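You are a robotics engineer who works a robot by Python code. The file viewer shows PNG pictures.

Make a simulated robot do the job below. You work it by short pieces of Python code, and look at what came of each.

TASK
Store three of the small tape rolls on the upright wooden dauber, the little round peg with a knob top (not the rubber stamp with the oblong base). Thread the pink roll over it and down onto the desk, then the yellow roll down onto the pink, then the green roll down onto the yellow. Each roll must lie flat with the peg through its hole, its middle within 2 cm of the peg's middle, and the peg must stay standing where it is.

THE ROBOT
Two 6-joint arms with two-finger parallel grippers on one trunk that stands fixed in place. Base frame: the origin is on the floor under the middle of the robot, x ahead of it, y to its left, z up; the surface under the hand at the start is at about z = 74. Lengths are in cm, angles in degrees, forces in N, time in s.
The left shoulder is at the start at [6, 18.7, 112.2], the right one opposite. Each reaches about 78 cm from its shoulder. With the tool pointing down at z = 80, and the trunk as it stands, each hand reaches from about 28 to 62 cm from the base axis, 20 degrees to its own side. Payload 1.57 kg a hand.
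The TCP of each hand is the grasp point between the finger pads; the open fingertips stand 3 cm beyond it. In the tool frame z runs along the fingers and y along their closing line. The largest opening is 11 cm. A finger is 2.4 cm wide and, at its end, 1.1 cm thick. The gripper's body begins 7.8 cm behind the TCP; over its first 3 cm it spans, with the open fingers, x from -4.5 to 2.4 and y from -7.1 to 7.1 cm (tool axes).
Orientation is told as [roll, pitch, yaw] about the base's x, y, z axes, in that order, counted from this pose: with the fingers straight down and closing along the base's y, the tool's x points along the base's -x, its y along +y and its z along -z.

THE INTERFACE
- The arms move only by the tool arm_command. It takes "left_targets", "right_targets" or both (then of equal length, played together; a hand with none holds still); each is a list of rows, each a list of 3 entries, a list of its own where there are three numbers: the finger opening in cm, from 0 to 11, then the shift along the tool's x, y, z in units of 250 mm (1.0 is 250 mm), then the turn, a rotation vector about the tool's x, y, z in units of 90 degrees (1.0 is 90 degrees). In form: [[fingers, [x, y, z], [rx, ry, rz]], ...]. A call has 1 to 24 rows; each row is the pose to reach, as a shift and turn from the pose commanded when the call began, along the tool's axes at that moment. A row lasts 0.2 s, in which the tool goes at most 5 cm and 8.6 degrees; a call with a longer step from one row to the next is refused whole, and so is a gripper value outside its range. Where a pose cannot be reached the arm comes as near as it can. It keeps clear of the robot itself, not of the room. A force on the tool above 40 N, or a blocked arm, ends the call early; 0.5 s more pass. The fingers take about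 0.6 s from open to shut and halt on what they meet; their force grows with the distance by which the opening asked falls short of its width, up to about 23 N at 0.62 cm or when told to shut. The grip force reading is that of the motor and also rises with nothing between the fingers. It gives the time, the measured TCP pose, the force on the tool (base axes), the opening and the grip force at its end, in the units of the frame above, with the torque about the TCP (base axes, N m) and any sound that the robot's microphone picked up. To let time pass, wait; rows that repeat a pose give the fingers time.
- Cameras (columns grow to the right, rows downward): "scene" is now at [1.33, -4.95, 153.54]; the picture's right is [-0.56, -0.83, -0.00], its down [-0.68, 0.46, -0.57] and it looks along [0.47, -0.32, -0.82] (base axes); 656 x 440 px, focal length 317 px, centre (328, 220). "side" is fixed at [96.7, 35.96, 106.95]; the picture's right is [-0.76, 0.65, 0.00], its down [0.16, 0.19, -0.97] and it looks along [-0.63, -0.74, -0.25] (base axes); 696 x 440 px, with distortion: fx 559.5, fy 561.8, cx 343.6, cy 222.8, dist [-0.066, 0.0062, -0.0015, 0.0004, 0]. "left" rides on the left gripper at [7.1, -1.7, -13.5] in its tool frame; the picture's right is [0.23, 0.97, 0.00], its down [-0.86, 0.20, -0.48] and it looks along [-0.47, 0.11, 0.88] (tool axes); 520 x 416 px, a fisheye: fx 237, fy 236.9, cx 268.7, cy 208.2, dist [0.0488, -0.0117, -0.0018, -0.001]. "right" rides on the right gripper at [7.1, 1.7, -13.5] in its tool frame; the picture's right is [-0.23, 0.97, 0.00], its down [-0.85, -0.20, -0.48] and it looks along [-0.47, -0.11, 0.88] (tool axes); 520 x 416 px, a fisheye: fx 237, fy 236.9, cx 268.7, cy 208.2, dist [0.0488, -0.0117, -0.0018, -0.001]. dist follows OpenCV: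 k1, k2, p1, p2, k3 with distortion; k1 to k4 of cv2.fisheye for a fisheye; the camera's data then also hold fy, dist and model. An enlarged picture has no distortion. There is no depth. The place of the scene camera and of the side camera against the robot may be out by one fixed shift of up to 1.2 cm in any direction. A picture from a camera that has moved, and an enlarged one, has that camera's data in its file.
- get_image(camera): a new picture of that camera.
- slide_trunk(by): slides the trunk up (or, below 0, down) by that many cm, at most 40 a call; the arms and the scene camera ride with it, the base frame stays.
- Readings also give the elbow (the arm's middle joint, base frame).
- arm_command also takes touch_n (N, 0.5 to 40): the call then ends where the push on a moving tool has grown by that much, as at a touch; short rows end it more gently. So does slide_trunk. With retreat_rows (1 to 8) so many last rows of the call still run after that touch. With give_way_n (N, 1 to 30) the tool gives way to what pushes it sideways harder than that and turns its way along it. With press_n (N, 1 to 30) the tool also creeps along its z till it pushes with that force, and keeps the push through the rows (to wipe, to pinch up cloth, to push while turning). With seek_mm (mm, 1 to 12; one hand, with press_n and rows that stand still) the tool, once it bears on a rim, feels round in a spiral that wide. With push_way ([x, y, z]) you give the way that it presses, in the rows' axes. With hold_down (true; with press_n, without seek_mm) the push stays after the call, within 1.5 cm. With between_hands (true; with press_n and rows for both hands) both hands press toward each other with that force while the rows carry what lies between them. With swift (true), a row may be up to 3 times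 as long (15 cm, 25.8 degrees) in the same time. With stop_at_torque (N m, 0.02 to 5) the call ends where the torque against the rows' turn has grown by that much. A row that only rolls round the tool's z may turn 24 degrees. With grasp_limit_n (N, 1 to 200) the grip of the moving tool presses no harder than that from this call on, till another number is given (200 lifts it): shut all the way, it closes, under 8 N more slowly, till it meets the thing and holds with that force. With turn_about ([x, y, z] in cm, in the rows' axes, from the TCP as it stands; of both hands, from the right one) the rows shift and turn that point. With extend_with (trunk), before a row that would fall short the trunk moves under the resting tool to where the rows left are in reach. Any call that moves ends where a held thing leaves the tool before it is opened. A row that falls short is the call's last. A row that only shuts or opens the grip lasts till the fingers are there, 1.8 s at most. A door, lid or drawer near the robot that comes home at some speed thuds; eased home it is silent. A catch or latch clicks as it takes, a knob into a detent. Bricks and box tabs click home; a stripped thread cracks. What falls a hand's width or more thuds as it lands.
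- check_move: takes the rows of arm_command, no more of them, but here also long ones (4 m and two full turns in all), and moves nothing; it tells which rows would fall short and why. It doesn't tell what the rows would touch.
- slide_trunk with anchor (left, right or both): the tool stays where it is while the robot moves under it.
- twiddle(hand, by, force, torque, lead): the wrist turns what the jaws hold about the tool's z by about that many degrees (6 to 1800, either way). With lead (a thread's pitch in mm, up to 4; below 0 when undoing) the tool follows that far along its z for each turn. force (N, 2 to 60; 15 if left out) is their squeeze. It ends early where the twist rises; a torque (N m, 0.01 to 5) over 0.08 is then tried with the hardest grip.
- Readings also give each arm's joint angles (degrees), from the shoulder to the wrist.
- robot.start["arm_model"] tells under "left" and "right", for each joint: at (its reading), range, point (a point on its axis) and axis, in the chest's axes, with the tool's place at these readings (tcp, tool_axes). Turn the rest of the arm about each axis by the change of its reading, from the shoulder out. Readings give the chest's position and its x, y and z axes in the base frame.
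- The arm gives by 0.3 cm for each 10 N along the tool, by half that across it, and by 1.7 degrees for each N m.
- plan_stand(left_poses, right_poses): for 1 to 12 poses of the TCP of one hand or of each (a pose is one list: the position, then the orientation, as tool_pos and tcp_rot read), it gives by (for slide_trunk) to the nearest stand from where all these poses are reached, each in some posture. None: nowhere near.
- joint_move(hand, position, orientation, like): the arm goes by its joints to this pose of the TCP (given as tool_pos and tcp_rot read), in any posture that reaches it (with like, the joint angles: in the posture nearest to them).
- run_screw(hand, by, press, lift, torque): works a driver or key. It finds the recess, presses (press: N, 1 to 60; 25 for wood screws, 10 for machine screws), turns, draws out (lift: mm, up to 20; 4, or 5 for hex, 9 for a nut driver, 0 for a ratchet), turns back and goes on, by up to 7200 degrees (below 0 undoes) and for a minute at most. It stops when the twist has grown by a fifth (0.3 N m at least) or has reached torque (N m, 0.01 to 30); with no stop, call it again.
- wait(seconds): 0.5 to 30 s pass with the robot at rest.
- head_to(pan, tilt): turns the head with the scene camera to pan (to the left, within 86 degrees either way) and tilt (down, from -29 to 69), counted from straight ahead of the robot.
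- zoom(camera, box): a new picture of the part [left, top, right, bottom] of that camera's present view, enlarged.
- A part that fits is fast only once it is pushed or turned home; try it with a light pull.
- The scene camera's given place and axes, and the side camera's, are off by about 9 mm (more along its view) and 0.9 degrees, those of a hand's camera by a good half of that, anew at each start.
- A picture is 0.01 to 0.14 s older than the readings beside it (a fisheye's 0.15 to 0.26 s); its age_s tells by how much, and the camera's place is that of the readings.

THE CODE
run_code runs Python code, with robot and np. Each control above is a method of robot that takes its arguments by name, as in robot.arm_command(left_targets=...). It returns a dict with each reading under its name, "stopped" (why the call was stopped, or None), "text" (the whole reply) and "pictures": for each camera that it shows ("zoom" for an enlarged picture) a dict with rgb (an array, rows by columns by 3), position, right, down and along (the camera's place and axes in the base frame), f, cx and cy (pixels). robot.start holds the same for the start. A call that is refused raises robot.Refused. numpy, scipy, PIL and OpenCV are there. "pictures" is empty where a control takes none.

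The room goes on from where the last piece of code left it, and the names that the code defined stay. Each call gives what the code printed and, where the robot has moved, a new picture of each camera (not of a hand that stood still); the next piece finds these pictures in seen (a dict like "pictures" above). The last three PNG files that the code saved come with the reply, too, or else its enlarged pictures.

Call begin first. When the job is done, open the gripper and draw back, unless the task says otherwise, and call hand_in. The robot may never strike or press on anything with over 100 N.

Request:
begin()

```text
The code runs in /workdir/runs/start0.
clock: 0.0
left_tool_pos: [40.68, -0.46, 106.57]
left_tcp_rot: [0.0, 0.0, 0.0]
left_ft_force: [-1.0, -0.1, -0.7]
left_moment: [0.0, 0.01, 0.0]
left_gripper_width: 11.02
left_grip_force: 0.1
left_joint angles: [-28.9, 24.4, 0.0, 86.8, 0.0, 68.8, 28.9]
left_elbow: [19.06, 11.75, 136.83]
right_tool_pos: [43.98, -36.72, 100.86]
right_tcp_rot: [0.1, 0.1, 0.0]
right_ft_force: [0.0, 1.1, -0.2]
right_moment: [-0.02, 0.01, -0.02]
right_gripper_width: 11.01
right_grip_force: 0.2
right_joint angles: [25.3, 32.6, 0.0, 86.2, 0.0, 61.2, -25.3]
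right_elbow: [22.58, -26.38, 134.44]
trunk travel left (down, up): [-65.0, 34.0]
chest position: [0.12, -0.07, 112.12]
chest axes: [[1.0, 0.0, -0.0013], [0.0, 1.0, 0.001], [0.0013, -0.001, 1.0]]
head pan, tilt: [-33.9, 55.3]
at 0 s; pictures: scene, right, left, side
```

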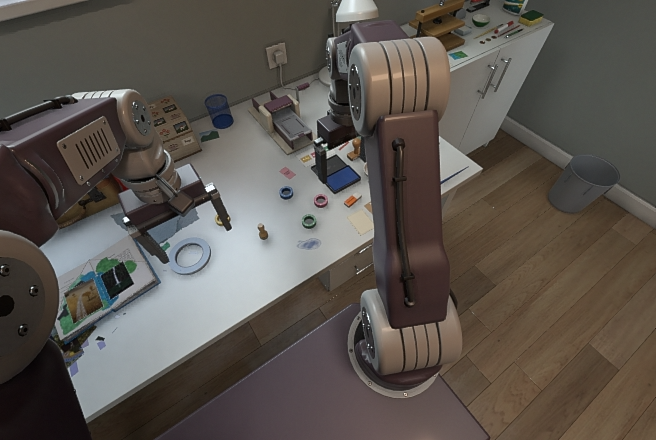

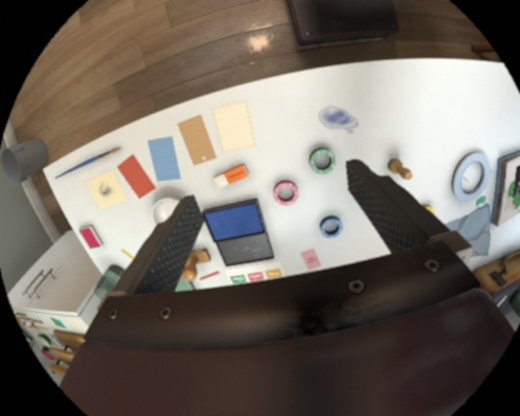

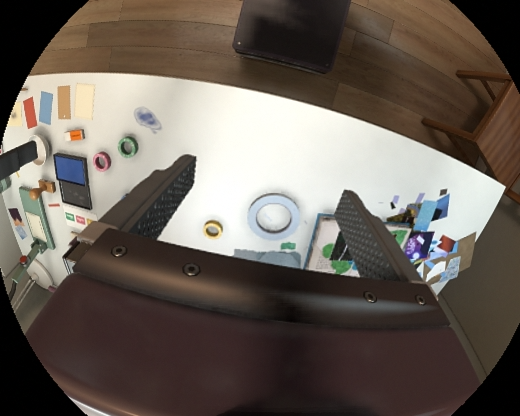

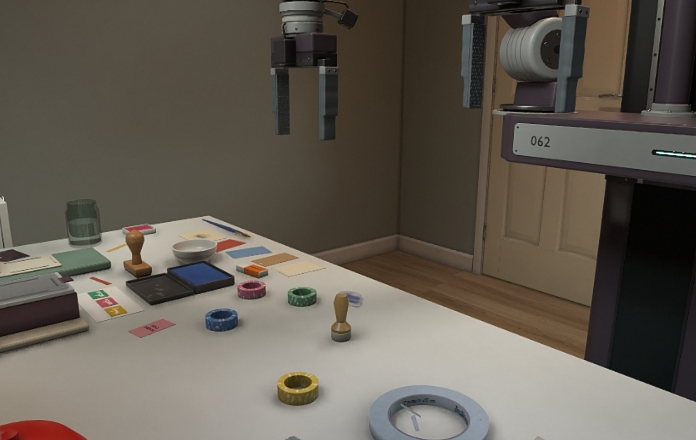

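```python
from PIL import Image
import cv2
print(robot.start.keys())
for k,v in robot.start['pictures'].items():
    print(k,{a:b for a,b in v.items() if a!='rgb'})
Z={}
Z['side']=robot.zoom(camera='side',box=[190,250,390,420])['pictures']['zoom']
Z['scene']=robot.zoom(camera='scene',box=[200,170,350,270])['pictures']['zoom']
Z['right']=robot.zoom(camera='right',box=[260,120,430,250])['pictures']['zoom']
for k,v in Z.items():
    print(k,v['rgb'].shape,{a:b for a,b in v.items() if a!='rgb'})
```

```text
dict_keys(['stopped', 'text', 'clock', 'left_tool_pos', 'left_tcp_rot', 'left_ft_force', 'left_moment', 'left_gripper_width', 'left_grip_force', 'left_joint angles', 'left_elbow', 'right_tool_pos', 'right_tcp_rot', 'right_ft_force', 'right_moment', 'right_gripper_width', 'right_grip_force', 'right_joint angles', 'right_elbow', 'trunk travel left (down, up)', 'chest position', 'chest axes', 'head pan, tilt', 'pictures', 'arm_model'])
scene {'position': array([  1.33,  -4.95, 153.54]), 'right': array([-5.580e-01, -8.299e-01, -1.000e-04]), 'down': array([-0.683 ,  0.4593, -0.5679]), 'along': array([ 0.4714, -0.3168, -0.8231]), 'f': 317.2, 'cx': 328.0, 'cy': 220.0, 'age_s': 0.026}
right {'position': array([ 36.89, -34.99, 114.46]), 'right': array([2.270e-01, 9.739e-01, 6.000e-04]), 'down': array([ 0.8551, -0.1997,  0.4785]), 'along': array([ 0.4661, -0.1082, -0.8781]), 'f': 237.0, 'cx': 268.7, 'cy': 208.2, 'fy': 236.9, 'dist': array([ 0.0488, -0.0117, -0.0018, -0.001 ]), 'model': 'fisheye', 'age_s': 0.154}
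left {'position': array([ 33.64,  -2.18, 120.08]), 'right': array([-2.266e-01,  9.740e-01,  6.000e-04]), 'down': array([0.8561, 0.1989, 0.4771]), 'along': array([ 0.4645,  0.1086, -0.8789]), 'f': 237.0, 'cx': 268.7, 'cy': 208.2, 'fy': 236.9, 'dist': array([ 0.0488, -0.0117, -0.0018, -0.001 ]), 'model': 'fisheye', 'age_s': 0.227}
side {'position': array([ 96.7 ,  35.96, 106.95]), 'right': array([-0.7605,  0.6493,  0.    ]), 'down': array([ 0.1599,  0.1872, -0.9692]), 'along': array([-0.6294, -0.7371, -0.2462]), 'f': 559.5, 'cx': 343.6, 'cy': 222.8, 'fy': 561.8, 'dist': array([-0.066 ,  0.0062, -0.0015,  0.0004,  0.    ]), 'model': 'radial', 'age_s': 0.058}
side (441, 696, 3) {'position': array([ 96.7 ,  35.96, 106.95]), 'right': array([-0.7605,  0.6493,  0.    ]), 'down': array([ 0.1599,  0.1872, -0.9692]), 'along': array([-0.6294, -0.7371, -0.2462]), 'f': 1430.5, 'cx': 487.4, 'cy': -69.5, 'age_s': 0.058}
scene (440, 656, 3) {'position': array([  1.33,  -4.95, 153.54]), 'right': array([-5.580e-01, -8.299e-01, -1.000e-04]), 'down': array([-0.683 ,  0.4593, -0.5679]), 'along': array([ 0.4714, -0.3168, -0.8231]), 'f': 1387.2, 'cx': 559.8, 'cy': 220.0, 'age_s': 0.026}
right (520, 520, 3) {'position': array([ 36.89, -34.99, 114.46]), 'right': array([2.270e-01, 9.739e-01, 6.000e-04]), 'down': array([ 0.8551, -0.1997,  0.4785]), 'along': array([ 0.4661, -0.1082, -0.8781]), 'f': 598.8, 'cx': 22.7, 'cy': 333.9, 'age_s': 0.154}
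at 0 s; pictures: 002_zoom.png, 003_zoom.png, 004_zoom.png
```

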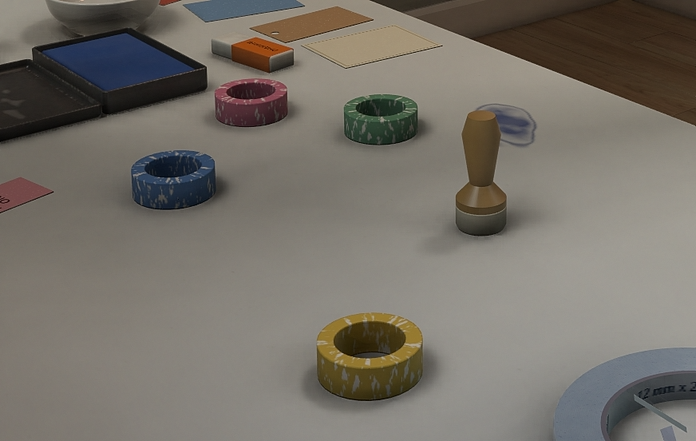

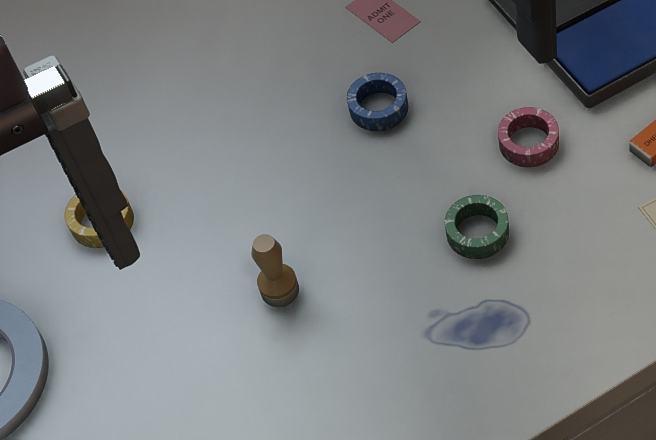

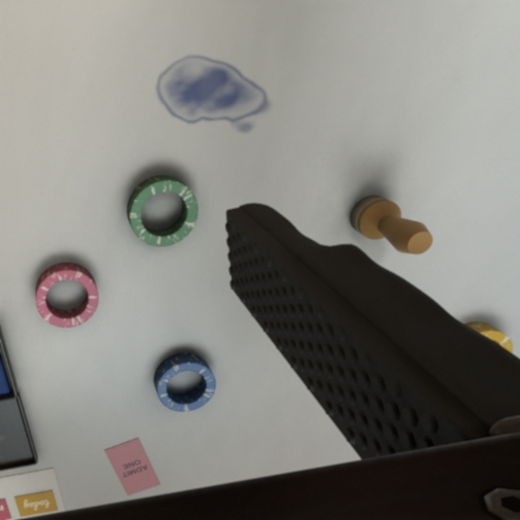

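```python
from scipy.spatial.transform import Rotation as Rot
def ray(p,u,v):
    if p.get('model')=='fisheye':
        K=np.array([[p['f'],0,p['cx']],[0,p['fy'],p['cy']],[0,0,1]])
        x,y=cv2.fisheye.undistortPoints(np.array([[[u,v]]],float),K,np.array(p['dist'],float))[0,0]
    elif p.get('model')=='radial':
        K=np.array([[p['f'],0,p['cx']],[0,p['fy'],p['cy']],[0,0,1]])
        x,y=cv2.undistortPoints(np.array([[[u,v]]],float),K,np.array(p['dist'],float))[0,0]
    else:
        x=(u-p['cx'])/p['f'];y=(v-p['cy'])/p.get('fy',p['f'])
    d=p['along']+x*p['right']+y*p['down']
    return np.array(p['position'],float),d/np.linalg.norm(d)
def onz(p,u,v,z):
    o,d=ray(p,u,v);return o+d*(z-o[2])/d[2]
def tri(obs):
    A=np.zeros((3,3));b=np.zeros(3);R=[]
    for p,u,v in obs:
        o,d=ray(p,u,v);M=np.eye(3)-np.outer(d,d);A+=M;b+=M@o;R.append((o,M))
    X=np.linalg.solve(A,b)
    return X.round(2),[round(float(np.linalg.norm(M@(X-o))),2) for o,M in R]
def proj(p,X):
    X=np.atleast_2d(X)-p['position']
    c=np.c_[X@p['right'],X@p['down'],X@p['along']]
    if p.get('model')=='fisheye':
        K=np.array([[p['f'],0,p['cx']],[0,p['fy'],p['cy']],[0,0,1]])
        return cv2.fisheye.distortPoints((c[:,:2]/c[:,2:])[None],K,np.array(p['dist'],float))[0]
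    return np.c_[p['cx']+p['f']*c[:,0]/c[:,2],p['cy']+p.get('fy',p['f'])*c[:,1]/c[:,2]]
S,C,Rr=Z['side'],Z['scene'],Z['right']
print('pink',tri([(S,251,90),(C,528.5,131),(Rr,66.5,297)]))
print('green',tri([(S,380,107),(C,477,220),(Rr,164,213)]))
print('blue',tri([(S,174,165),(C,377,96),(Rr,186,385)]))
print('pegtop',tri([(S,481,116),(C,263.5,243),(Rr,419,241)]))
print('yellow',tri([(S,370,340),(C,98,215)]))
for nm,p,a,b,z in [('pink out',S,(215,92),(287,92),75.7),('pink in',S,(227,90),(275,90),75.7),('green out',S,(344,107),(417,107),75.7),('yel out',S,(317,341),(423,341),75.7),('yel in',S,(335,339),(406,339),75.7),('peg',S,(455,205),(506,205),75.7)]:
    print(nm,onz(p,*a,z),np.linalg.norm(onz(p,*a,z)-onz(p,*b,z)))
```

```text
pink (array([ 54.12, -36.58,  76.02]), [0.29, 1.0, 1.04])
green (array([ 49.66, -29.32,  75.99]), [0.34, 1.11, 1.1])
blue (array([ 63.17, -29.27,  76.13]), [0.28, 1.14, 1.17])
pegtop (array([ 53.09, -15.79,  80.51]), [0.4, 1.11, 1.16])
yellow (array([64.7 , -9.09, 74.81]), [0.13, 0.13])
pink out [ 55.70376554 -37.82015601  75.7       ] 4.422800633159202
pink in [ 54.96448827 -37.644986    75.7       ] 2.959811780035206
green out [ 51.1269935  -30.60021221  75.7       ] 4.359639119287329
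yel out [67.32143388 -9.37959856 75.7       ] 4.41628878363043
yel in [66.66013515 -9.02450916 75.7       ] 2.9657448223196057
peg [ 54.65365927 -15.80395799  75.7       ] 2.5778418148034117
at 0 s; pictures: none, as the robot has not moved
```

```python
R0=np.diag([-1.,1,-1])
def RM(rpy): return Rot.from_euler('xyz',rpy,degrees=True).as_matrix()@R0
last=dict(robot.start)
def upd(r):
    global last
    last={**last,**r}; return r
def pose(h): return np.array(last[h+'_tool_pos'],float),RM(last[h+'_tcp_rot'])
def show(h):
    print(h,last[h+'_tool_pos'],last[h+'_tcp_rot'],'F',last[h+'_ft_force'],'M',last[h+'_moment'],'w',last[h+'_gripper_width'],'g',last[h+'_grip_force'],'stop',last['stopped'],'t',last['clock'])
W={'left':11.0,'right':11.0}
def rows_to(h,pos,rpy=None,w=None,step=3.5,astep=7.0,hold=0):
    p,R=pose(h)
    R1=R if rpy is None else RM(rpy)
    d=R.T@(np.array(pos,float)-p); rv=Rot.from_matrix(R.T@R1).as_rotvec(degrees=True)
    n=int(max(1,np.ceil(np.linalg.norm(d)/step),np.ceil(np.linalg.norm(rv)/astep)))
    if w is None: w=W[h]
    rows=[[float(w),(d*(i+1)/n/25).tolist(),(rv*(i+1)/n/90).tolist()] for i in range(n)]
    return rows+[rows[-1]]*hold
def go(h,pos,rpy=None,w=None,step=3.5,astep=7.0,hold=0,quiet=False,**kw):
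    while True:
        rows=rows_to(h,pos,rpy,w,step,astep,hold)
        r=upd(robot.arm_command(**{h+'_targets':rows[:24]},**kw))
        if w is not None: W[h]=w
        if r['stopped'] or len(rows)<=24: break
    if not quiet or r['stopped']: show(h)
    return r
print(robot.plan_stand(right_poses=[[54,-36.6,77.3,0,0,0],[64.7,-9,77.3,0,0,0],[53,-15.8,77.3,0,0,0],[64.7,-9,90,0,0,0],[54,-36.6,90,0,0,0]])['text'])
print(robot.start['arm_model']['right'])
print(robot.check_move(right_targets=rows_to('right',[54,-36.6,77.3],[0,0,0]))['text'])
```

```text
by: None
{'at': [25.26, 32.56, 0.0, 86.18, 0.0, 61.24, -25.26], 'range': [[-129.0, 129.0], [-18.0, 155.0], [0.0, 0.0], [2.0, 147.0], [-164.0, 164.0], [-55.0, 115.0], [-172.0, 172.0]], 'point': [[5.87, -18.63, -9.94], [5.85, -18.62, 0.06], [10.02, -20.58, 7.29], [22.28, -26.36, 22.37], [30.11, -30.05, 21.45], [43.67, -36.45, 13.25], [43.68, -36.46, 6.25]], 'axis': [[0.0013, -0.001, -1.0], [0.4267, 0.9044, -0.0004], [0.0, 0.0, 0.0], [0.4267, 0.9044, -0.0004], [0.7936, -0.3746, -0.4794], [0.4267, 0.9044, -0.0003], [0.0017, -0.0012, -1.0]], 'slides': [False, False, False, False, False, False, False], 'tcp': [43.71, -36.48, -11.05], 'tool_axes': [[-1.0, -0.0001, -0.0017], [-0.0001, 1.0, -0.0012], [0.0017, -0.0012, -1.0]]}
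every row is in reach
at 0 s; pictures: scene, side
```

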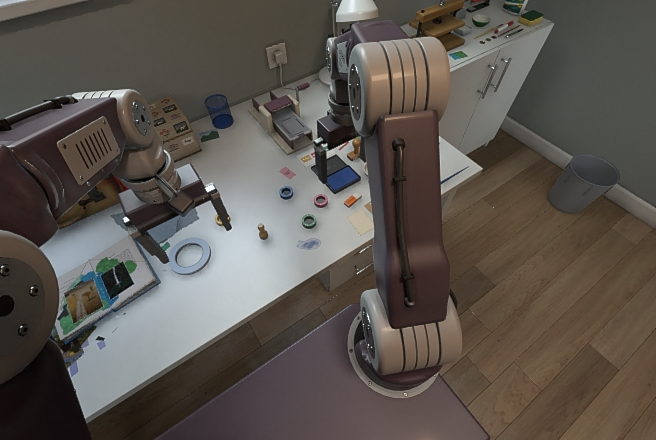

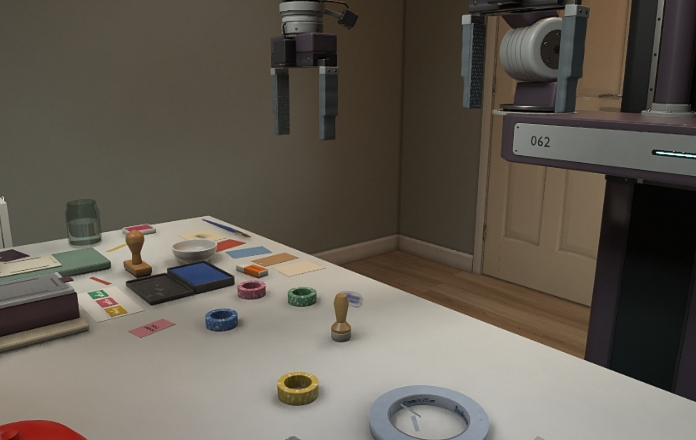

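```python
for nm,ps in [('pink',[[54,-36.6,77.3,0,0,0],[54,-36.6,88,0,0,0]]),('peg',[[53,-15.8,77.3,0,0,0],[53,-15.8,88,0,0,0]]),('yel0',[[64.7,-9,77.3,0,0,0]]),('yel15',[[64,-9,77.3,0,-15,10],[64,-9,86,0,-15,10]]),('yel20',[[63.7,-9,77.3,0,-20,10],[63.7,-9,86,0,-20,10]]),('yel25',[[63.5,-9,77.3,0,-25,10],[63.5,-9,86,0,-25,10]]),('peg25',[[52,-16,77.3,0,-25,0],[52,-16,88,0,-25,0]])]:
    print(nm,robot.plan_stand(right_poses=ps)['text'])
print(RM([0,-20,10])[:,2])
```

```text
pink by: None
peg by: 0.0
yel0 by: None
yel15 by: None
yel20 by: -10.0
yel25 by: -10.0
peg25 by: 0.0
[ 0.33682409  0.05939117 -0.93969262]
at 0 s; pictures: scene, side
```

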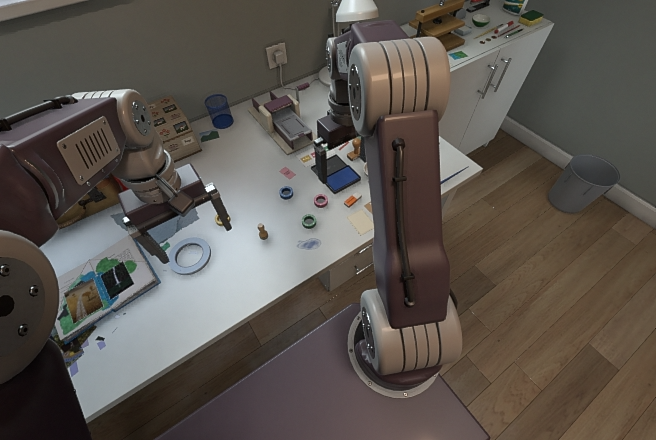

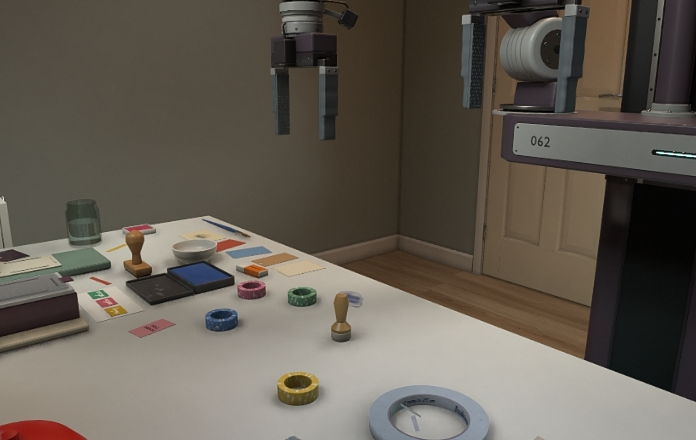

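```python
go('left',[42,14,104],[0,0,0])
r=go('right',[53,-35,88],[0,0,0],w=8,hold=1)
obs={}
def zoomat(cam,X,half,base=None):
    p=base if base is not None else cur(cam)
    u,v=proj(p,np.array(X,float))[0]
    H,Wd=p['rgb'].shape[:2]
    hx=half*(Wd/H if cam in('side','scene') else 1)
    box=[max(0,u-hx),max(0,v-half),min(Wd,u+hx),min(H,v+half)]
    return robot.zoom(camera=cam,box=[int(round(b)) for b in box])['pictures']['zoom']
def cur(cam): return robot.get_image(camera=cam)['pictures'][cam]
obs['r1']=zoomat('right',[53.5,-34,75.8],60)
```

```text
left [42.08, 14.04, 103.74] [-0.1, 0.1, 0.0] F [0.3, 0.3, 0.3] M [0.03, 0.0, 0.04] w 11.02 g 0.0 stop None t 1.6
right [52.91, -34.77, 88.29] [-0.1, -0.1, 0.1] F [0.0, -1.0, 0.2] M [0.0, 0.0, -0.01] w 8.0 g 0.1 stop None t 4.0
at 4 s; pictures: scene, right, left, side, 019_zoom.png
```

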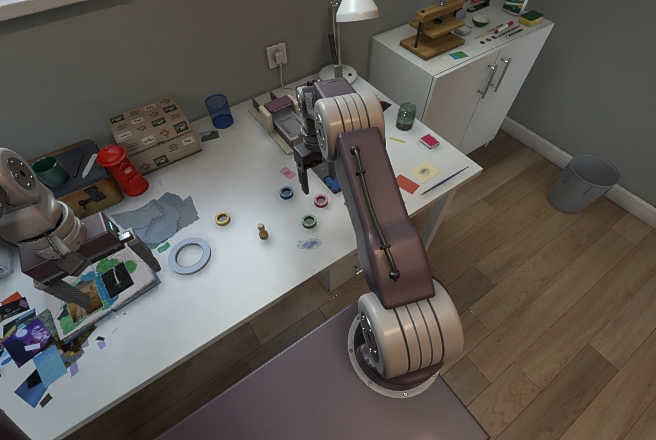

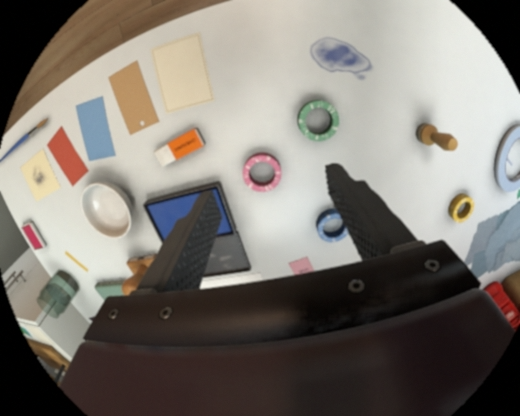

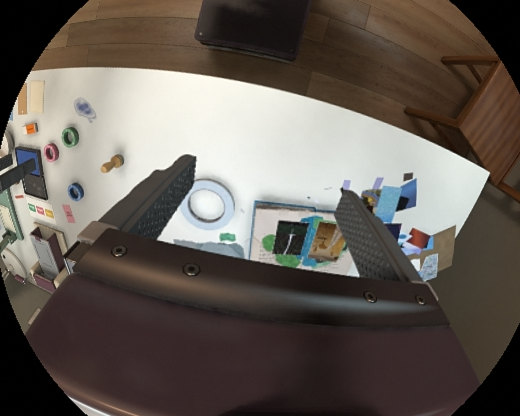

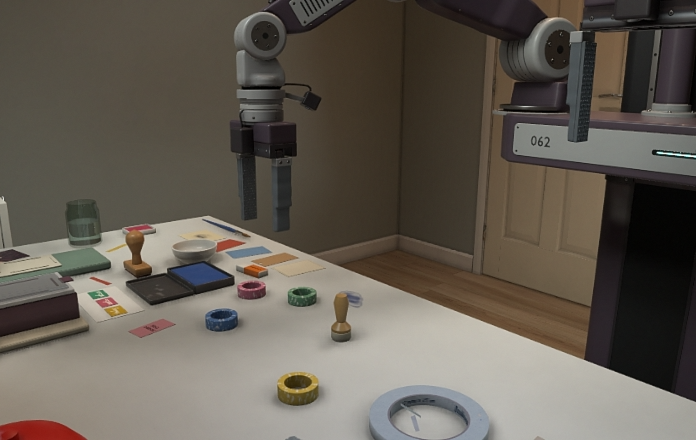

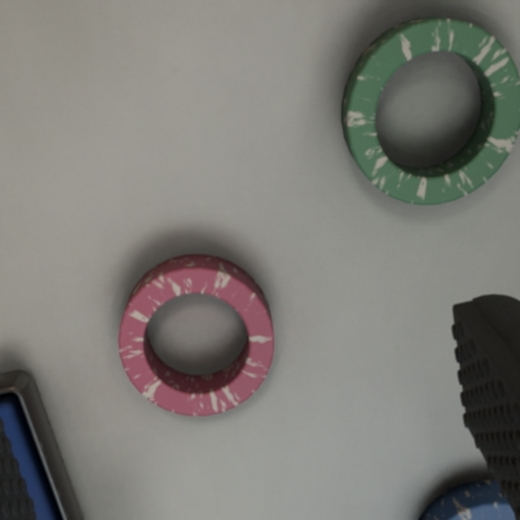

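```python
def settle(h,pos,rpy=None,n=2,tol=0.06,**kw):
    for i in range(n):
        p,R=pose(h)
        ang=0 if rpy is None else np.linalg.norm(Rot.from_matrix(R.T@RM(rpy)).as_rotvec(degrees=True))
        if np.linalg.norm(p-np.array(pos))<tol and ang<0.25: break
        go(h,pos,rpy,quiet=True,**kw)
    show(h)
cal=[]
pts={'pink':[53.7,-36,75.8],'green':[49.2,-28.8,75.8],'peg':[52.8,-15.6,79]}
def grab(names):
    b=cur('right'); p,R=pose('right')
    for n in names:
        u,v=proj(b,np.array(pts[n]))[0]
        if not(30<u<490 and 30<v<390): continue
        z=zoomat('right',pts[n],36,b); cal.append(dict(n=n,z=z,p=p,R=R,k=kk))
kk=0;grab(['pink','green','peg'])
for kk,(ps,rp) in enumerate([([50,-24,89],[0,0,-40]),([52,-25,89],[0,0,0]),([50,-27,89],[0,0,45]),([48,-17,90],[0,-15,0]),([53,-16,88],[0,0,0])],1):
    go('right',ps,rp,w=11,hold=1); grab(['pink','green','peg'])
def sheet(ims,cols,name,sz=None):
    ims=[cv2.resize(i,(sz,sz),interpolation=cv2.INTER_AREA) if sz else i for i in ims]
    h,w=ims[0].shape[:2];rows=-(-len(ims)//cols)
    o=np.zeros((rows*h,cols*w,3),np.uint8)
    for i,m in enumerate(ims): o[i//cols*h:i//cols*h+h,i%cols*w:i%cols*w+w]=m
    Image.fromarray(o).save(name)
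print([(c['k'],c['n']) for c in cal])
sheet([c['z']['rgb'] for c in cal],6,'cal.png',260)
```

```text
right [49.9, -24.0, 88.64] [0.2, -0.1, -40.1] F [0.4, -0.7, -0.5] M [-0.02, 0.0, 0.02] w 11.01 g 0.1 stop None t 5.8
right [51.94, -25.2, 89.19] [0.0, 0.2, -0.1] F [-0.3, 0.5, 0.4] M [0.02, -0.01, 0.0] w 11.01 g 0.1 stop None t 7.4
right [50.12, -26.85, 89.22] [-0.2, 0.3, 45.0] F [0.4, 0.1, 0.5] M [-0.01, 0.01, -0.01] w 11.01 g 0.1 stop None t 9.1
right [48.13, -17.23, 89.79] [0.5, -14.9, 0.0] F [-0.8, -0.2, 0.2] M [0.01, 0.01, 0.0] w 11.01 g 0.0 stop None t 11.7
right [52.88, -15.98, 88.06] [-0.2, -0.1, 0.1] F [0.4, -1.0, -0.1] M [-0.03, 0.02, 0.0] w 11.01 g 0.0 stop None t 13.0
[(0, 'pink'), (0, 'green'), (0, 'peg'), (1, 'pink'), (1, 'green'), (1, 'peg'), (2, 'pink'), (2, 'green'), (2, 'peg'), (3, 'pink'), (3, 'green'), (3, 'peg'), (4, 'pink'), (4, 'green'), (4, 'peg'), (5, 'pink'), (5, 'green'), (5, 'peg')]
at 13 s; pictures: scene, right, side, cal.png
```

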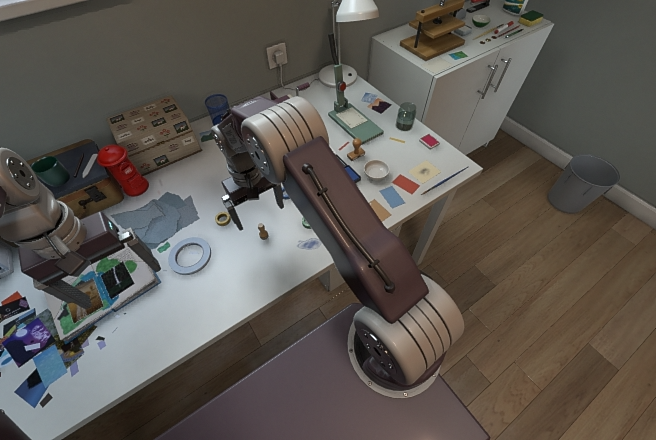

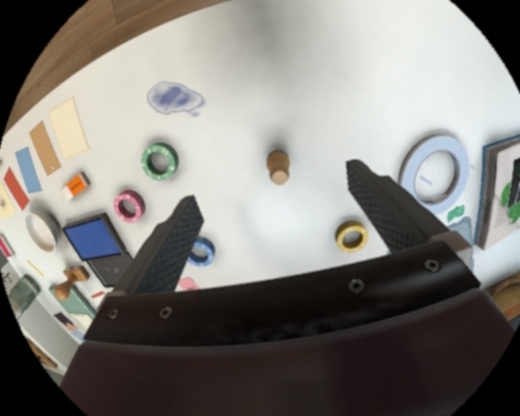

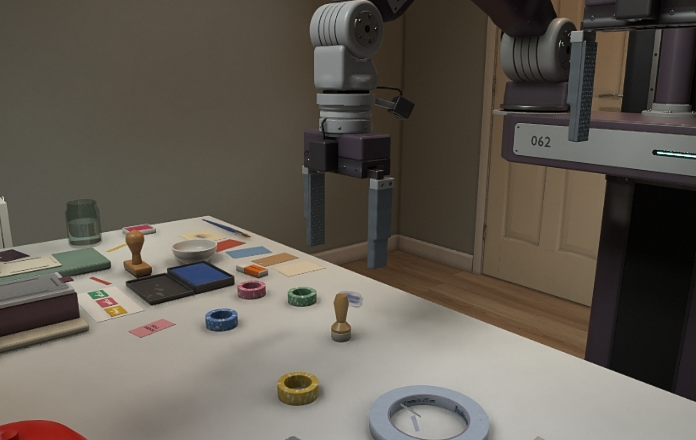

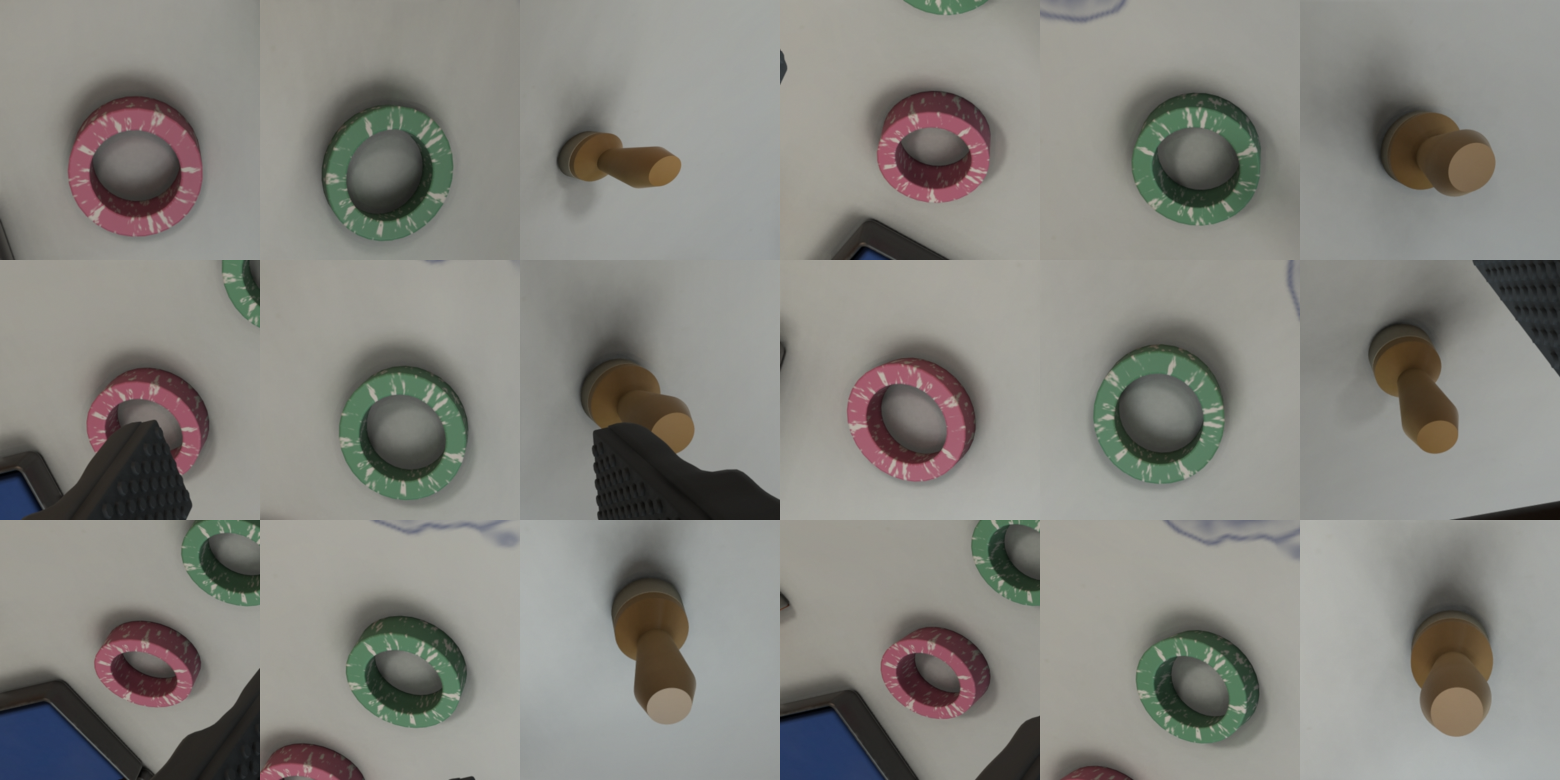

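```python
from scipy.optimize import least_squares, minimize
from scipy.ndimage import map_coordinates, gaussian_filter
TH=np.linspace(0,2*np.pi,120,endpoint=False)
def circ(c,r,n=None):
    if n is None: a,b=np.array([1.,0,0]),np.array([0,1.,0])
    else:
        n=np.array(n,float)/np.linalg.norm(n);a=np.cross([0,1,0],n);a/=np.linalg.norm(a);b=np.cross(n,a)
    return np.array(c)+r*(np.cos(TH)[:,None]*a+np.sin(TH)[:,None]*b)
def samp(im,uv): return np.stack([map_coordinates(im[...,k],[uv[:,1]-.5,uv[:,0]-.5],order=1,mode='nearest') for k in range(3)],1)
def escore(im,p,c,r,n=None,d=0.03):
    a=samp(im,proj(p,circ(c,r-d,n)));b=samp(im,proj(p,circ(c,r+d,n)))
    return np.sqrt(np.linalg.norm(a-b,axis=1)+1).mean()
def fitc(p,c0,rs,n=None,free_r=True):
    x=np.r_[c0[:2],rs]
    for sg,d in((3,0.06),(1.2,0.025)):
        im=gaussian_filter(p['rgb'].astype(float),(sg,sg,0))
        f=lambda x:-sum(escore(im,p,[x[0],x[1],c0[2]],r,n,d) for r in (x[2:] if free_r else rs))
        x=minimize(f,x,method='Nelder-Mead',options=dict(initial_simplex=np.vstack([x,x+0.06*np.eye(len(x))]),xatol=1e-3,fatol=1e-4)).x
    return np.array([x[0],x[1],c0[2]]),x[2:]
def draw(p,cs,img=None):
    o=p['rgb'].copy() if img is None else img
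    for cc in cs:
        for u,v in proj(p,circ(*cc))[::3]: cv2.circle(o,(int(u),int(v)),1,(0,255,255),-1)
    return o
init=[(135,173),(389,173),(664,171),(932,157),(1196,167),(1471,167),(144,432),(404,436),(673,433),(908,423),(1158,419),(1437,437),(144,673),(404,680),(669,706),(930,679),(1191,690),(1456,712)]
ims=[]
for i,(c,(u,v)) in enumerate(zip(cal,init)):
    u=(u-i%6*260)*2;v=(v-i//6*260)*2
    z=80.5 if c['n']=='peg' else 75.8
    c0=onz(c['z'],u,v,z)
    cc,rs=fitc(c['z'],c0,[0.65] if c['n']=='peg' else [1.48,2.2])
    c['uv']=proj(c['z'],cc)[0];c['rs']=rs;c['cc']=cc
    print(c['k'],c['n'],cc.round(2),rs.round(3))
    ims.append(draw(c['z'],[(cc,r) for r in rs]))
sheet(ims,6,'cal.png',260)
```

```text
0 pink [ 55.08 -36.14  75.8 ] [1.552 2.271]
0 green [ 50.39 -28.63  75.8 ] [1.545 2.259]
0 peg [ 53.97 -14.64  80.5 ] [0.719]
1 pink [ 55.28 -36.94  75.8 ] [1.555 2.286]
1 green [ 50.58 -29.33  75.8 ] [1.551 2.272]
1 peg [ 54.23 -15.25  80.5 ] [0.725]
2 pink [ 55.37 -36.48  75.8 ] [1.543 2.263]
2 green [ 50.52 -29.06  75.8 ] [1.546 2.259]
2 peg [ 53.73 -14.98  80.5 ] [0.713]
3 pink [ 54.88 -36.22  75.8 ] [1.539 2.255]
3 green [ 50.14 -28.77  75.8 ] [1.547 2.258]
3 peg [ 53.57 -14.75  80.5 ] [0.721]
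4 pink [ 55.   -36.78  75.8 ] [1.54  2.265]
4 green [ 50.3  -29.25  75.8 ] [1.54 2.26]
4 peg [ 53.85 -15.25  80.5 ] [0.72]
5 pink [ 55.16 -36.73  75.8 ] [1.544 2.274]
5 green [ 50.48 -29.17  75.8 ] [1.545 2.268]
5 peg [ 54.08 -15.15  80.5 ] [0.723]
at 13 s; pictures: cal.png
```

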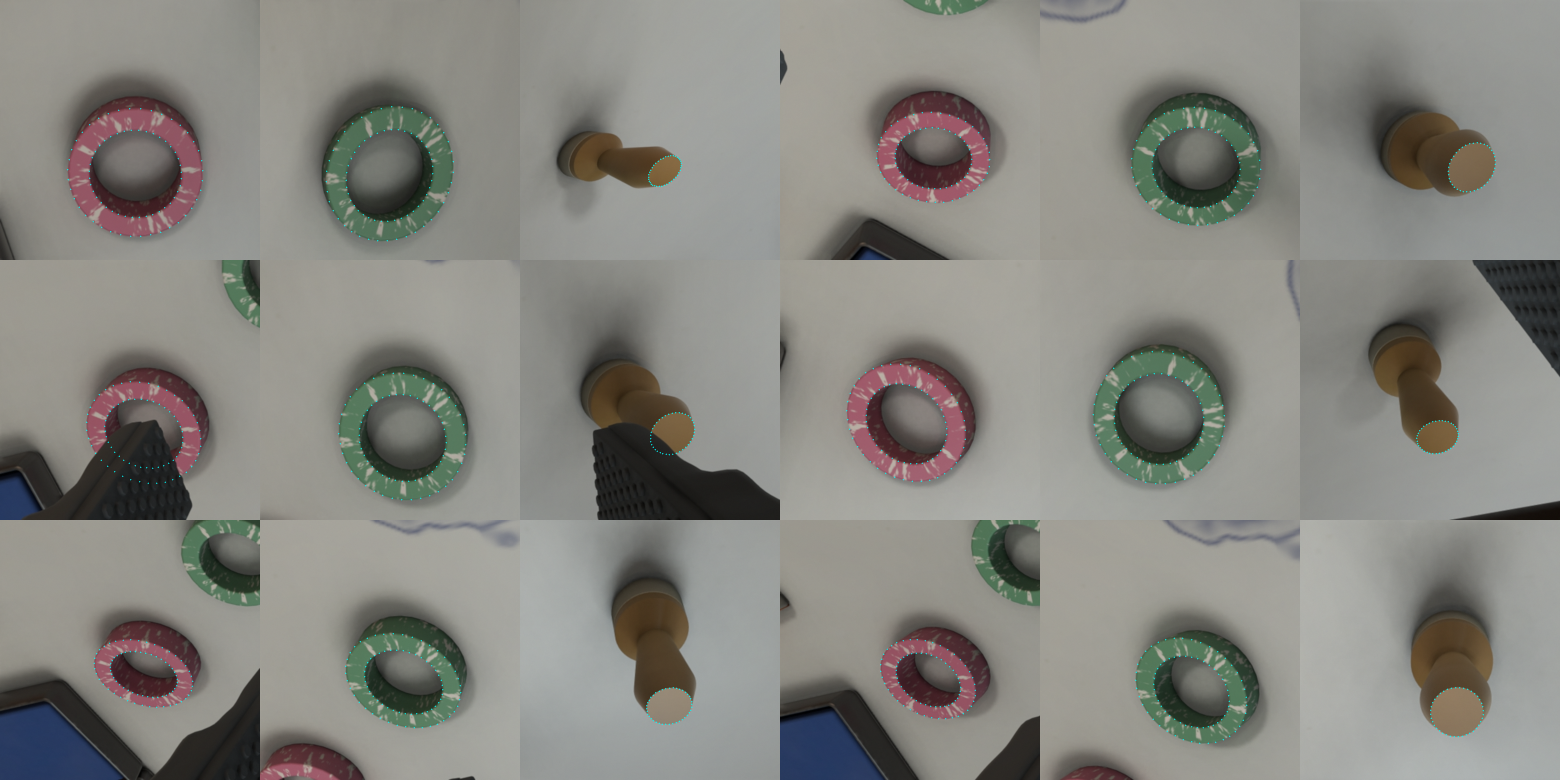

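```python
def corr(p,R,e):
    q=dict(p); D=R@Rot.from_rotvec(e[3:6],degrees=True).as_matrix()@R.T
    q['position']=p['position']+R@e[:3]
    for k in('right','down','along'): q[k]=D@p[k]
    return q
names=['pink','green','peg']
def res(x):
    o=[]
    for c in cal:
        X=x[6+3*names.index(c['n']):][:3]
        oo,d=ray(corr(c['z'],c['R'],x[:6]),*c['uv'])
        v=X-oo;o+=list((v-d*(v@d))/0.04)
    return np.r_[o,x[:3]/0.35,x[3:6]/0.4]
s=least_squares(res,np.r_[np.zeros(6),55,-36.5,76,50.3,-29,76,54,-15,80.5])
print(s.x[:6].round(2));print(s.x[6:].reshape(3,3).round(2))
print((s.fun[:-6].reshape(-1,3)*0.04).round(2))
print(np.sqrt(np.diag(np.linalg.inv(s.jac.T@s.jac))).round(2))
E=s.x[:6]
```

```text
[ 0.24 -0.42  1.39 -0.12 -0.1   0.11]
[[ 54.65 -36.47  75.2 ]
 [ 50.1  -29.2   75.11]
 [ 53.53 -15.56  79.73]]
[[ 0.04 -0.03  0.02]
 [ 0.01 -0.07 -0.01]
 [-0.05 -0.01 -0.03]
 [ 0.07  0.07 -0.02]
 [ 0.05  0.    0.01]
 [-0.07 -0.05 -0.03]
 [-0.16 -0.02 -0.06]
 [-0.05  0.08 -0.03]
 [ 0.19  0.01  0.08]
 [-0.01  0.   -0.01]
 [ 0.    0.03  0.  ]
 [ 0.05  0.01  0.03]
 [ 0.06  0.01  0.03]
 [ 0.01  0.01  0.  ]
 [-0.01  0.08 -0.01]
 [ 0.01 -0.04  0.03]
 [-0.03 -0.05  0.03]
 [-0.1  -0.04 -0.04]]
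[0.11 0.09 0.12 0.18 0.22 0.11 0.04 0.04 0.14 0.03 0.03 0.12 0.04 0.03
 0.13]
at 13 s; pictures: none, as the robot has not moved
```

```python
CMD={h:pose(h) for h in('left','right')}
CMD['right']=(np.array([52.88,-15.9,88.0]),RM([0,0,0]))
def mv(h,pos=None,rpy=None,w=None,d=None,step=3.5,astep=7.0,hold=1,quiet=False,**kw):
    p,R=CMD[h]
    p1=p.copy() if pos is None else np.array(pos,float)
    if d is not None: p1=p1+np.array(d,float)
    R1=R if rpy is None else RM(rpy)
    dd=R.T@(p1-p); rv=Rot.from_matrix(R.T@R1).as_rotvec(degrees=True)
    n=int(max(1,np.ceil(np.linalg.norm(dd)/step-1e-6),np.ceil(np.linalg.norm(rv)/astep)))
    assert n+hold<=24,n
    if w is None: w=W[h]
    rows=[[float(w),(dd*(i+1)/n/25).tolist(),(rv*(i+1)/n/90).tolist()] for i in range(n)]
    rows+=[rows[-1]]*hold
    r=upd(robot.arm_command(**{h+'_targets':rows},**kw)); W[h]=w
    CMD[h]=pose(h) if r['stopped'] else (p1,R1)
    if not quiet or r['stopped']:
        show(h); print('   dev',(pose(h)[0]-p1).round(2))
    return r
mv('right',[52,-25,98])
r=upd(robot.slide_trunk(by=-8)); print(r['text'])
for h in CMD: CMD[h]=(CMD[h][0]+[0,0,-8],CMD[h][1])
mv('right',[54.65,-36.47,86],[0,0,-22],w=6.2)
mv('right',[54.65,-36.47,80.5])
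def zr(X,half=40):
    R=pose('right')[1]; b=corr(cur('right'),R,E)
    return corr(zoomat('right',X,half,b),R,E)
a=zr([54.65,-36.47,76],70)
b=zoomat('side',[54.65,-36.47,77],37)
```

```text
right [51.72, -24.86, 97.82] [-0.2, -0.1, 0.1] F [-0.1, -0.1, 0.1] M [0.01, 0.03, -0.03] w 11.01 g 0.1 stop None t 14.5
   dev [-0.28  0.14 -0.18]
clock: 16.1
left_tool_pos: [42.08, 14.22, 95.94]
left_tcp_rot: [0.1, 0.1, 0.0]
left_ft_force: [-1.1, -0.1, 0.1]
left_moment: [0.01, -0.02, -0.01]
left_gripper_width: 11.02
left_grip_force: 0.1
left_joint angles: [-7.3, 19.6, 0.0, 100.6, -0.1, 59.7, 7.3]
left_elbow: [18.9, 17.41, 130.13]
right_tool_pos: [51.71, -24.81, 90.02]
right_tcp_rot: [-0.2, -0.1, 0.1]
right_ft_force: [0.2, 0.4, 0.5]
right_moment: [-0.01, -0.01, 0.02]
right_gripper_width: 11.01
right_grip_force: 0.1
right_joint angles: [7.4, 43.3, 0.0, 73.5, -0.2, 63.0, -7.3]
right_elbow: [27.89, -21.61, 122.68]
trunk travel left (down, up): [-57.0, 42.0]
chest position: [0.16, -0.06, 104.31]
chest axes: [[1.0, 0.0, -0.0014], [0.0, 1.0, 0.0003], [0.0014, -0.0003, 1.0]]
head pan, tilt: [-33.9, 55.3]
right [54.64, -36.29, 85.96] [0.0, -0.4, -22.0] F [0.7, 0.3, 0.1] M [0.01, -0.01, 0.03] w 6.24 g 0.0 stop None t 18.0
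   dev [-0.01  0.18 -0.04]
right [54.6, -36.25, 80.37] [-0.2, -0.1, -22.0] F [1.2, -0.2, 0.0] M [-0.03, 0.01, 0.01] w 6.24 g 0.1 stop None t 18.8
   dev [-0.05  0.22 -0.13]
at 19 s; pictures: scene, right, left, side, 056_zoom.png, 058_zoom.png
```

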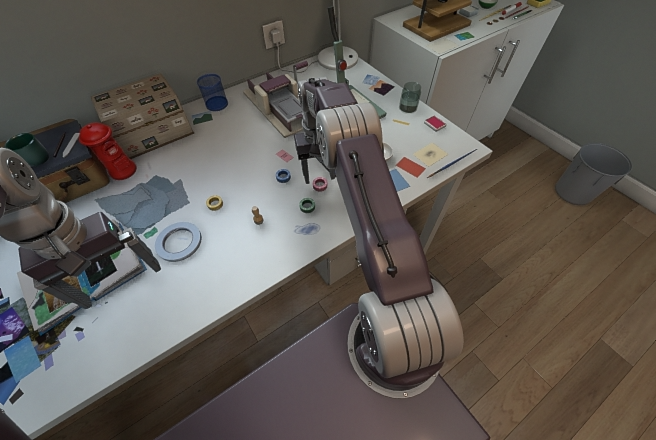

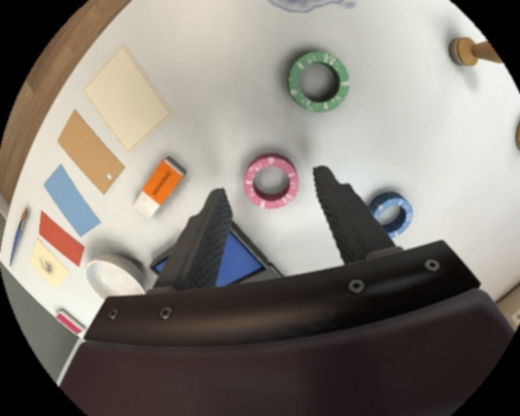

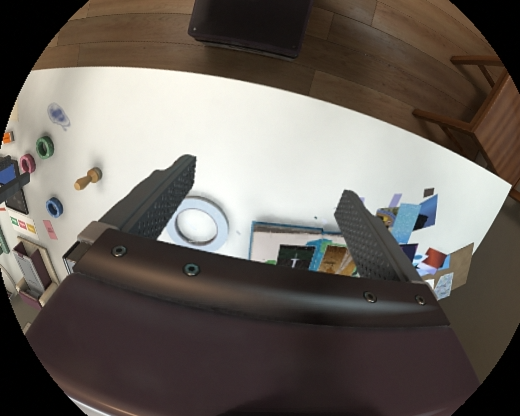

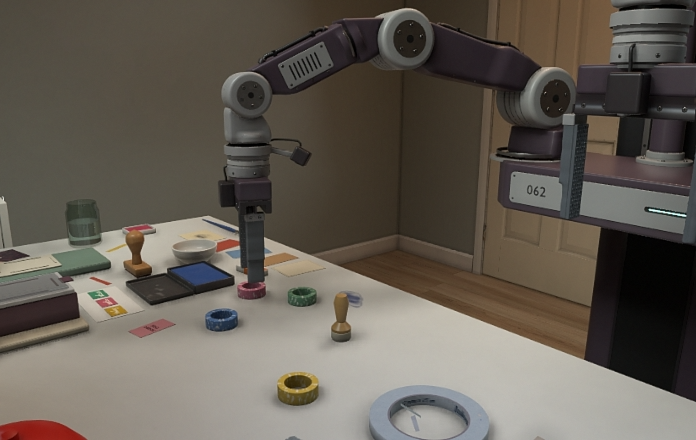

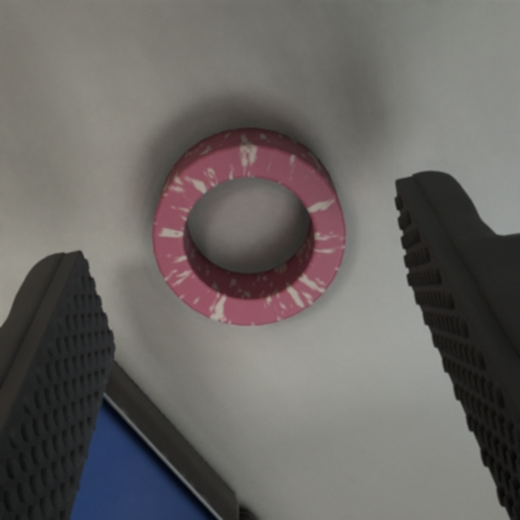

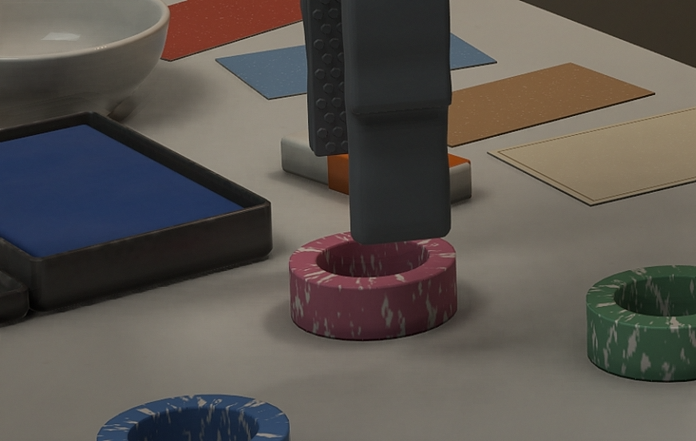

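```python
p,R=pose('right')
for sx in(1.2,-1.2):
    for sy in(3.12,-3.12):
        X=p+R@np.array([sx,sy,3.0])
        print(sx,sy,proj(a,X).round(0),proj(corr(a,R,-E),X).round(0),'side',proj(b,X).round(0))
cc,rs=fitc(a,onz(a,249,236,75.17),[1.5,2.2]);print(cc,rs)
print('side pink',proj(b,cc))
```

```text
1.2 3.12 [[408. 200.]] [[376. 172.]] side [[420. 242.]]
1.2 -3.12 [[100. 267.]] [[ 89. 235.]] side [[380. 165.]]
-1.2 3.12 [[424. 307.]] [[392. 274.]] side [[326. 252.]]
-1.2 -3.12 [[134. 366.]] [[121. 330.]] side [[291. 174.]]
[ 54.36895139 -36.43725731  75.17      ] [1.50169273 2.20034305]
side pink [[361.49037631 281.29779914]]
at 19 s; pictures: none, as the robot has not moved
```

```python
araw=corr(a,R,-E)
cal.append(dict(n='pink',z=araw,p=p,R=R,k=6,uv=proj(a,cc)[0]))
tipobs=[(araw,p,R,(397,179),[1.15,3.15,2.97]),(araw,p,R,(81,251),[1.15,-3.15,2.97])]
NK=7
def res(x):
    o=[];N=x[15:].reshape(NK,6)
    for c in cal:
        X=x[6+3*names.index(c['n']):][:3]
        q=corr(c['z'],c['R'],x[:6]); n=N[c['k']]
        D=Rot.from_rotvec(n[3:],degrees=True).as_matrix()
        oo,d=ray(q,*c['uv']); oo=c['p']+n[:3]+D@(oo-c['p']); d=D@d
        v=X-oo;o+=list((v-d*(v@d))/0.03)
    for z,pp,RR,uv,T in tipobs:
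        oo,d=ray(corr(z,RR,x[:6]),*uv); v=pp+RR@np.array(T)-oo;o+=list((v-d*(v@d))/0.08)
    return np.r_[o,(x[8]-x[11])/0.02,x[:3]/0.4,x[3:6]/0.45,(N[:,:3]/0.1).ravel(),(N[:,3:]/0.15).ravel()]
s=least_squares(res,np.r_[np.zeros(6),55,-36.5,76,50.3,-29,76,54,-15,80.5,np.zeros(NK*6)])
print(s.x[:6].round(2),2*s.cost);print(s.x[6:15].reshape(3,3).round(2))
print(s.x[15:].reshape(NK,6).round(2))
print((s.fun[:len(cal)*3].reshape(-1,3)*0.03).round(2).T,(s.fun[len(cal)*3:][:6]*0.08).round(2))
print(np.sqrt(np.diag(np.linalg.inv(s.jac.T@s.jac)))[:15].round(2))
E=s.x[:6]
a=corr(araw,R,E);cc,rs=fitc(a,onz(a,249,236,s.x[8]),[1.5,2.2]);print(cc,rs,R.T@(cc-p))
```

```text
[-0.1  -0.23  0.82 -0.22  0.17  0.26] 68.65982898605151
[[ 54.77 -36.27  75.72]
 [ 50.23 -28.98  75.72]
 [ 53.7  -15.4   80.33]]
[[-0.07 -0.04  0.01 -0.05 -0.01  0.2 ]
 [-0.09  0.11 -0.13  0.    0.01  0.28]
 [-0.03 -0.01  0.03  0.18  0.14 -0.62]
 [ 0.15 -0.07  0.05  0.02 -0.04 -0.18]
 [ 0.06  0.03  0.05 -0.06 -0.06  0.11]
 [-0.11 -0.08 -0.02 -0.1   0.    0.19]
 [ 0.08  0.06  0.01  0.01 -0.02  0.  ]]
[[ 0.01  0.01 -0.02  0.02  0.01 -0.03 -0.05 -0.02  0.07 -0.01  0.    0.02
   0.01  0.   -0.01  0.02 -0.   -0.03  0.01]
 [ 0.   -0.01  0.01  0.01 -0.01  0.   -0.02  0.03 -0.01 -0.01  0.   -0.
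   0.   -0.    0.01  0.   -0.01 -0.    0.01]
 [ 0.   -0.   -0.   -0.    0.01 -0.01 -0.01 -0.01  0.02 -0.    0.    0.01
   0.01  0.   -0.    0.    0.   -0.01  0.  ]] [ 0.02 -0.1   0.01  0.11  0.13 -0.03]
[0.11 0.09 0.18 0.22 0.25 0.26 0.1  0.09 0.22 0.08 0.07 0.22 0.1  0.08
 0.21]
[ 54.67312767 -36.33492689  75.71873018] [1.4989292  2.19621375] [-0.09149882 -0.03511187  4.65158751]
at 19 s; pictures: none, as the robot has not moved
```

```python
mv('right',d=[0.05,-0.05,-2.6],step=0.5,touch_n=4)
a=zr([54.65,-36.3,75.7],70)
b=zoomat('side',[54.65,-36.47,76],37)
```

```text
right [54.78, -36.25, 77.79] [-0.2, -0.2, -22.0] F [0.4, -0.9, -0.2] M [0.01, 0.03, 0.0] w 6.24 g 0.0 stop None t 20.4
   dev [ 0.08  0.27 -0.11]
at 20 s; pictures: scene, right, side, 062_zoom.png, 064_zoom.png
```

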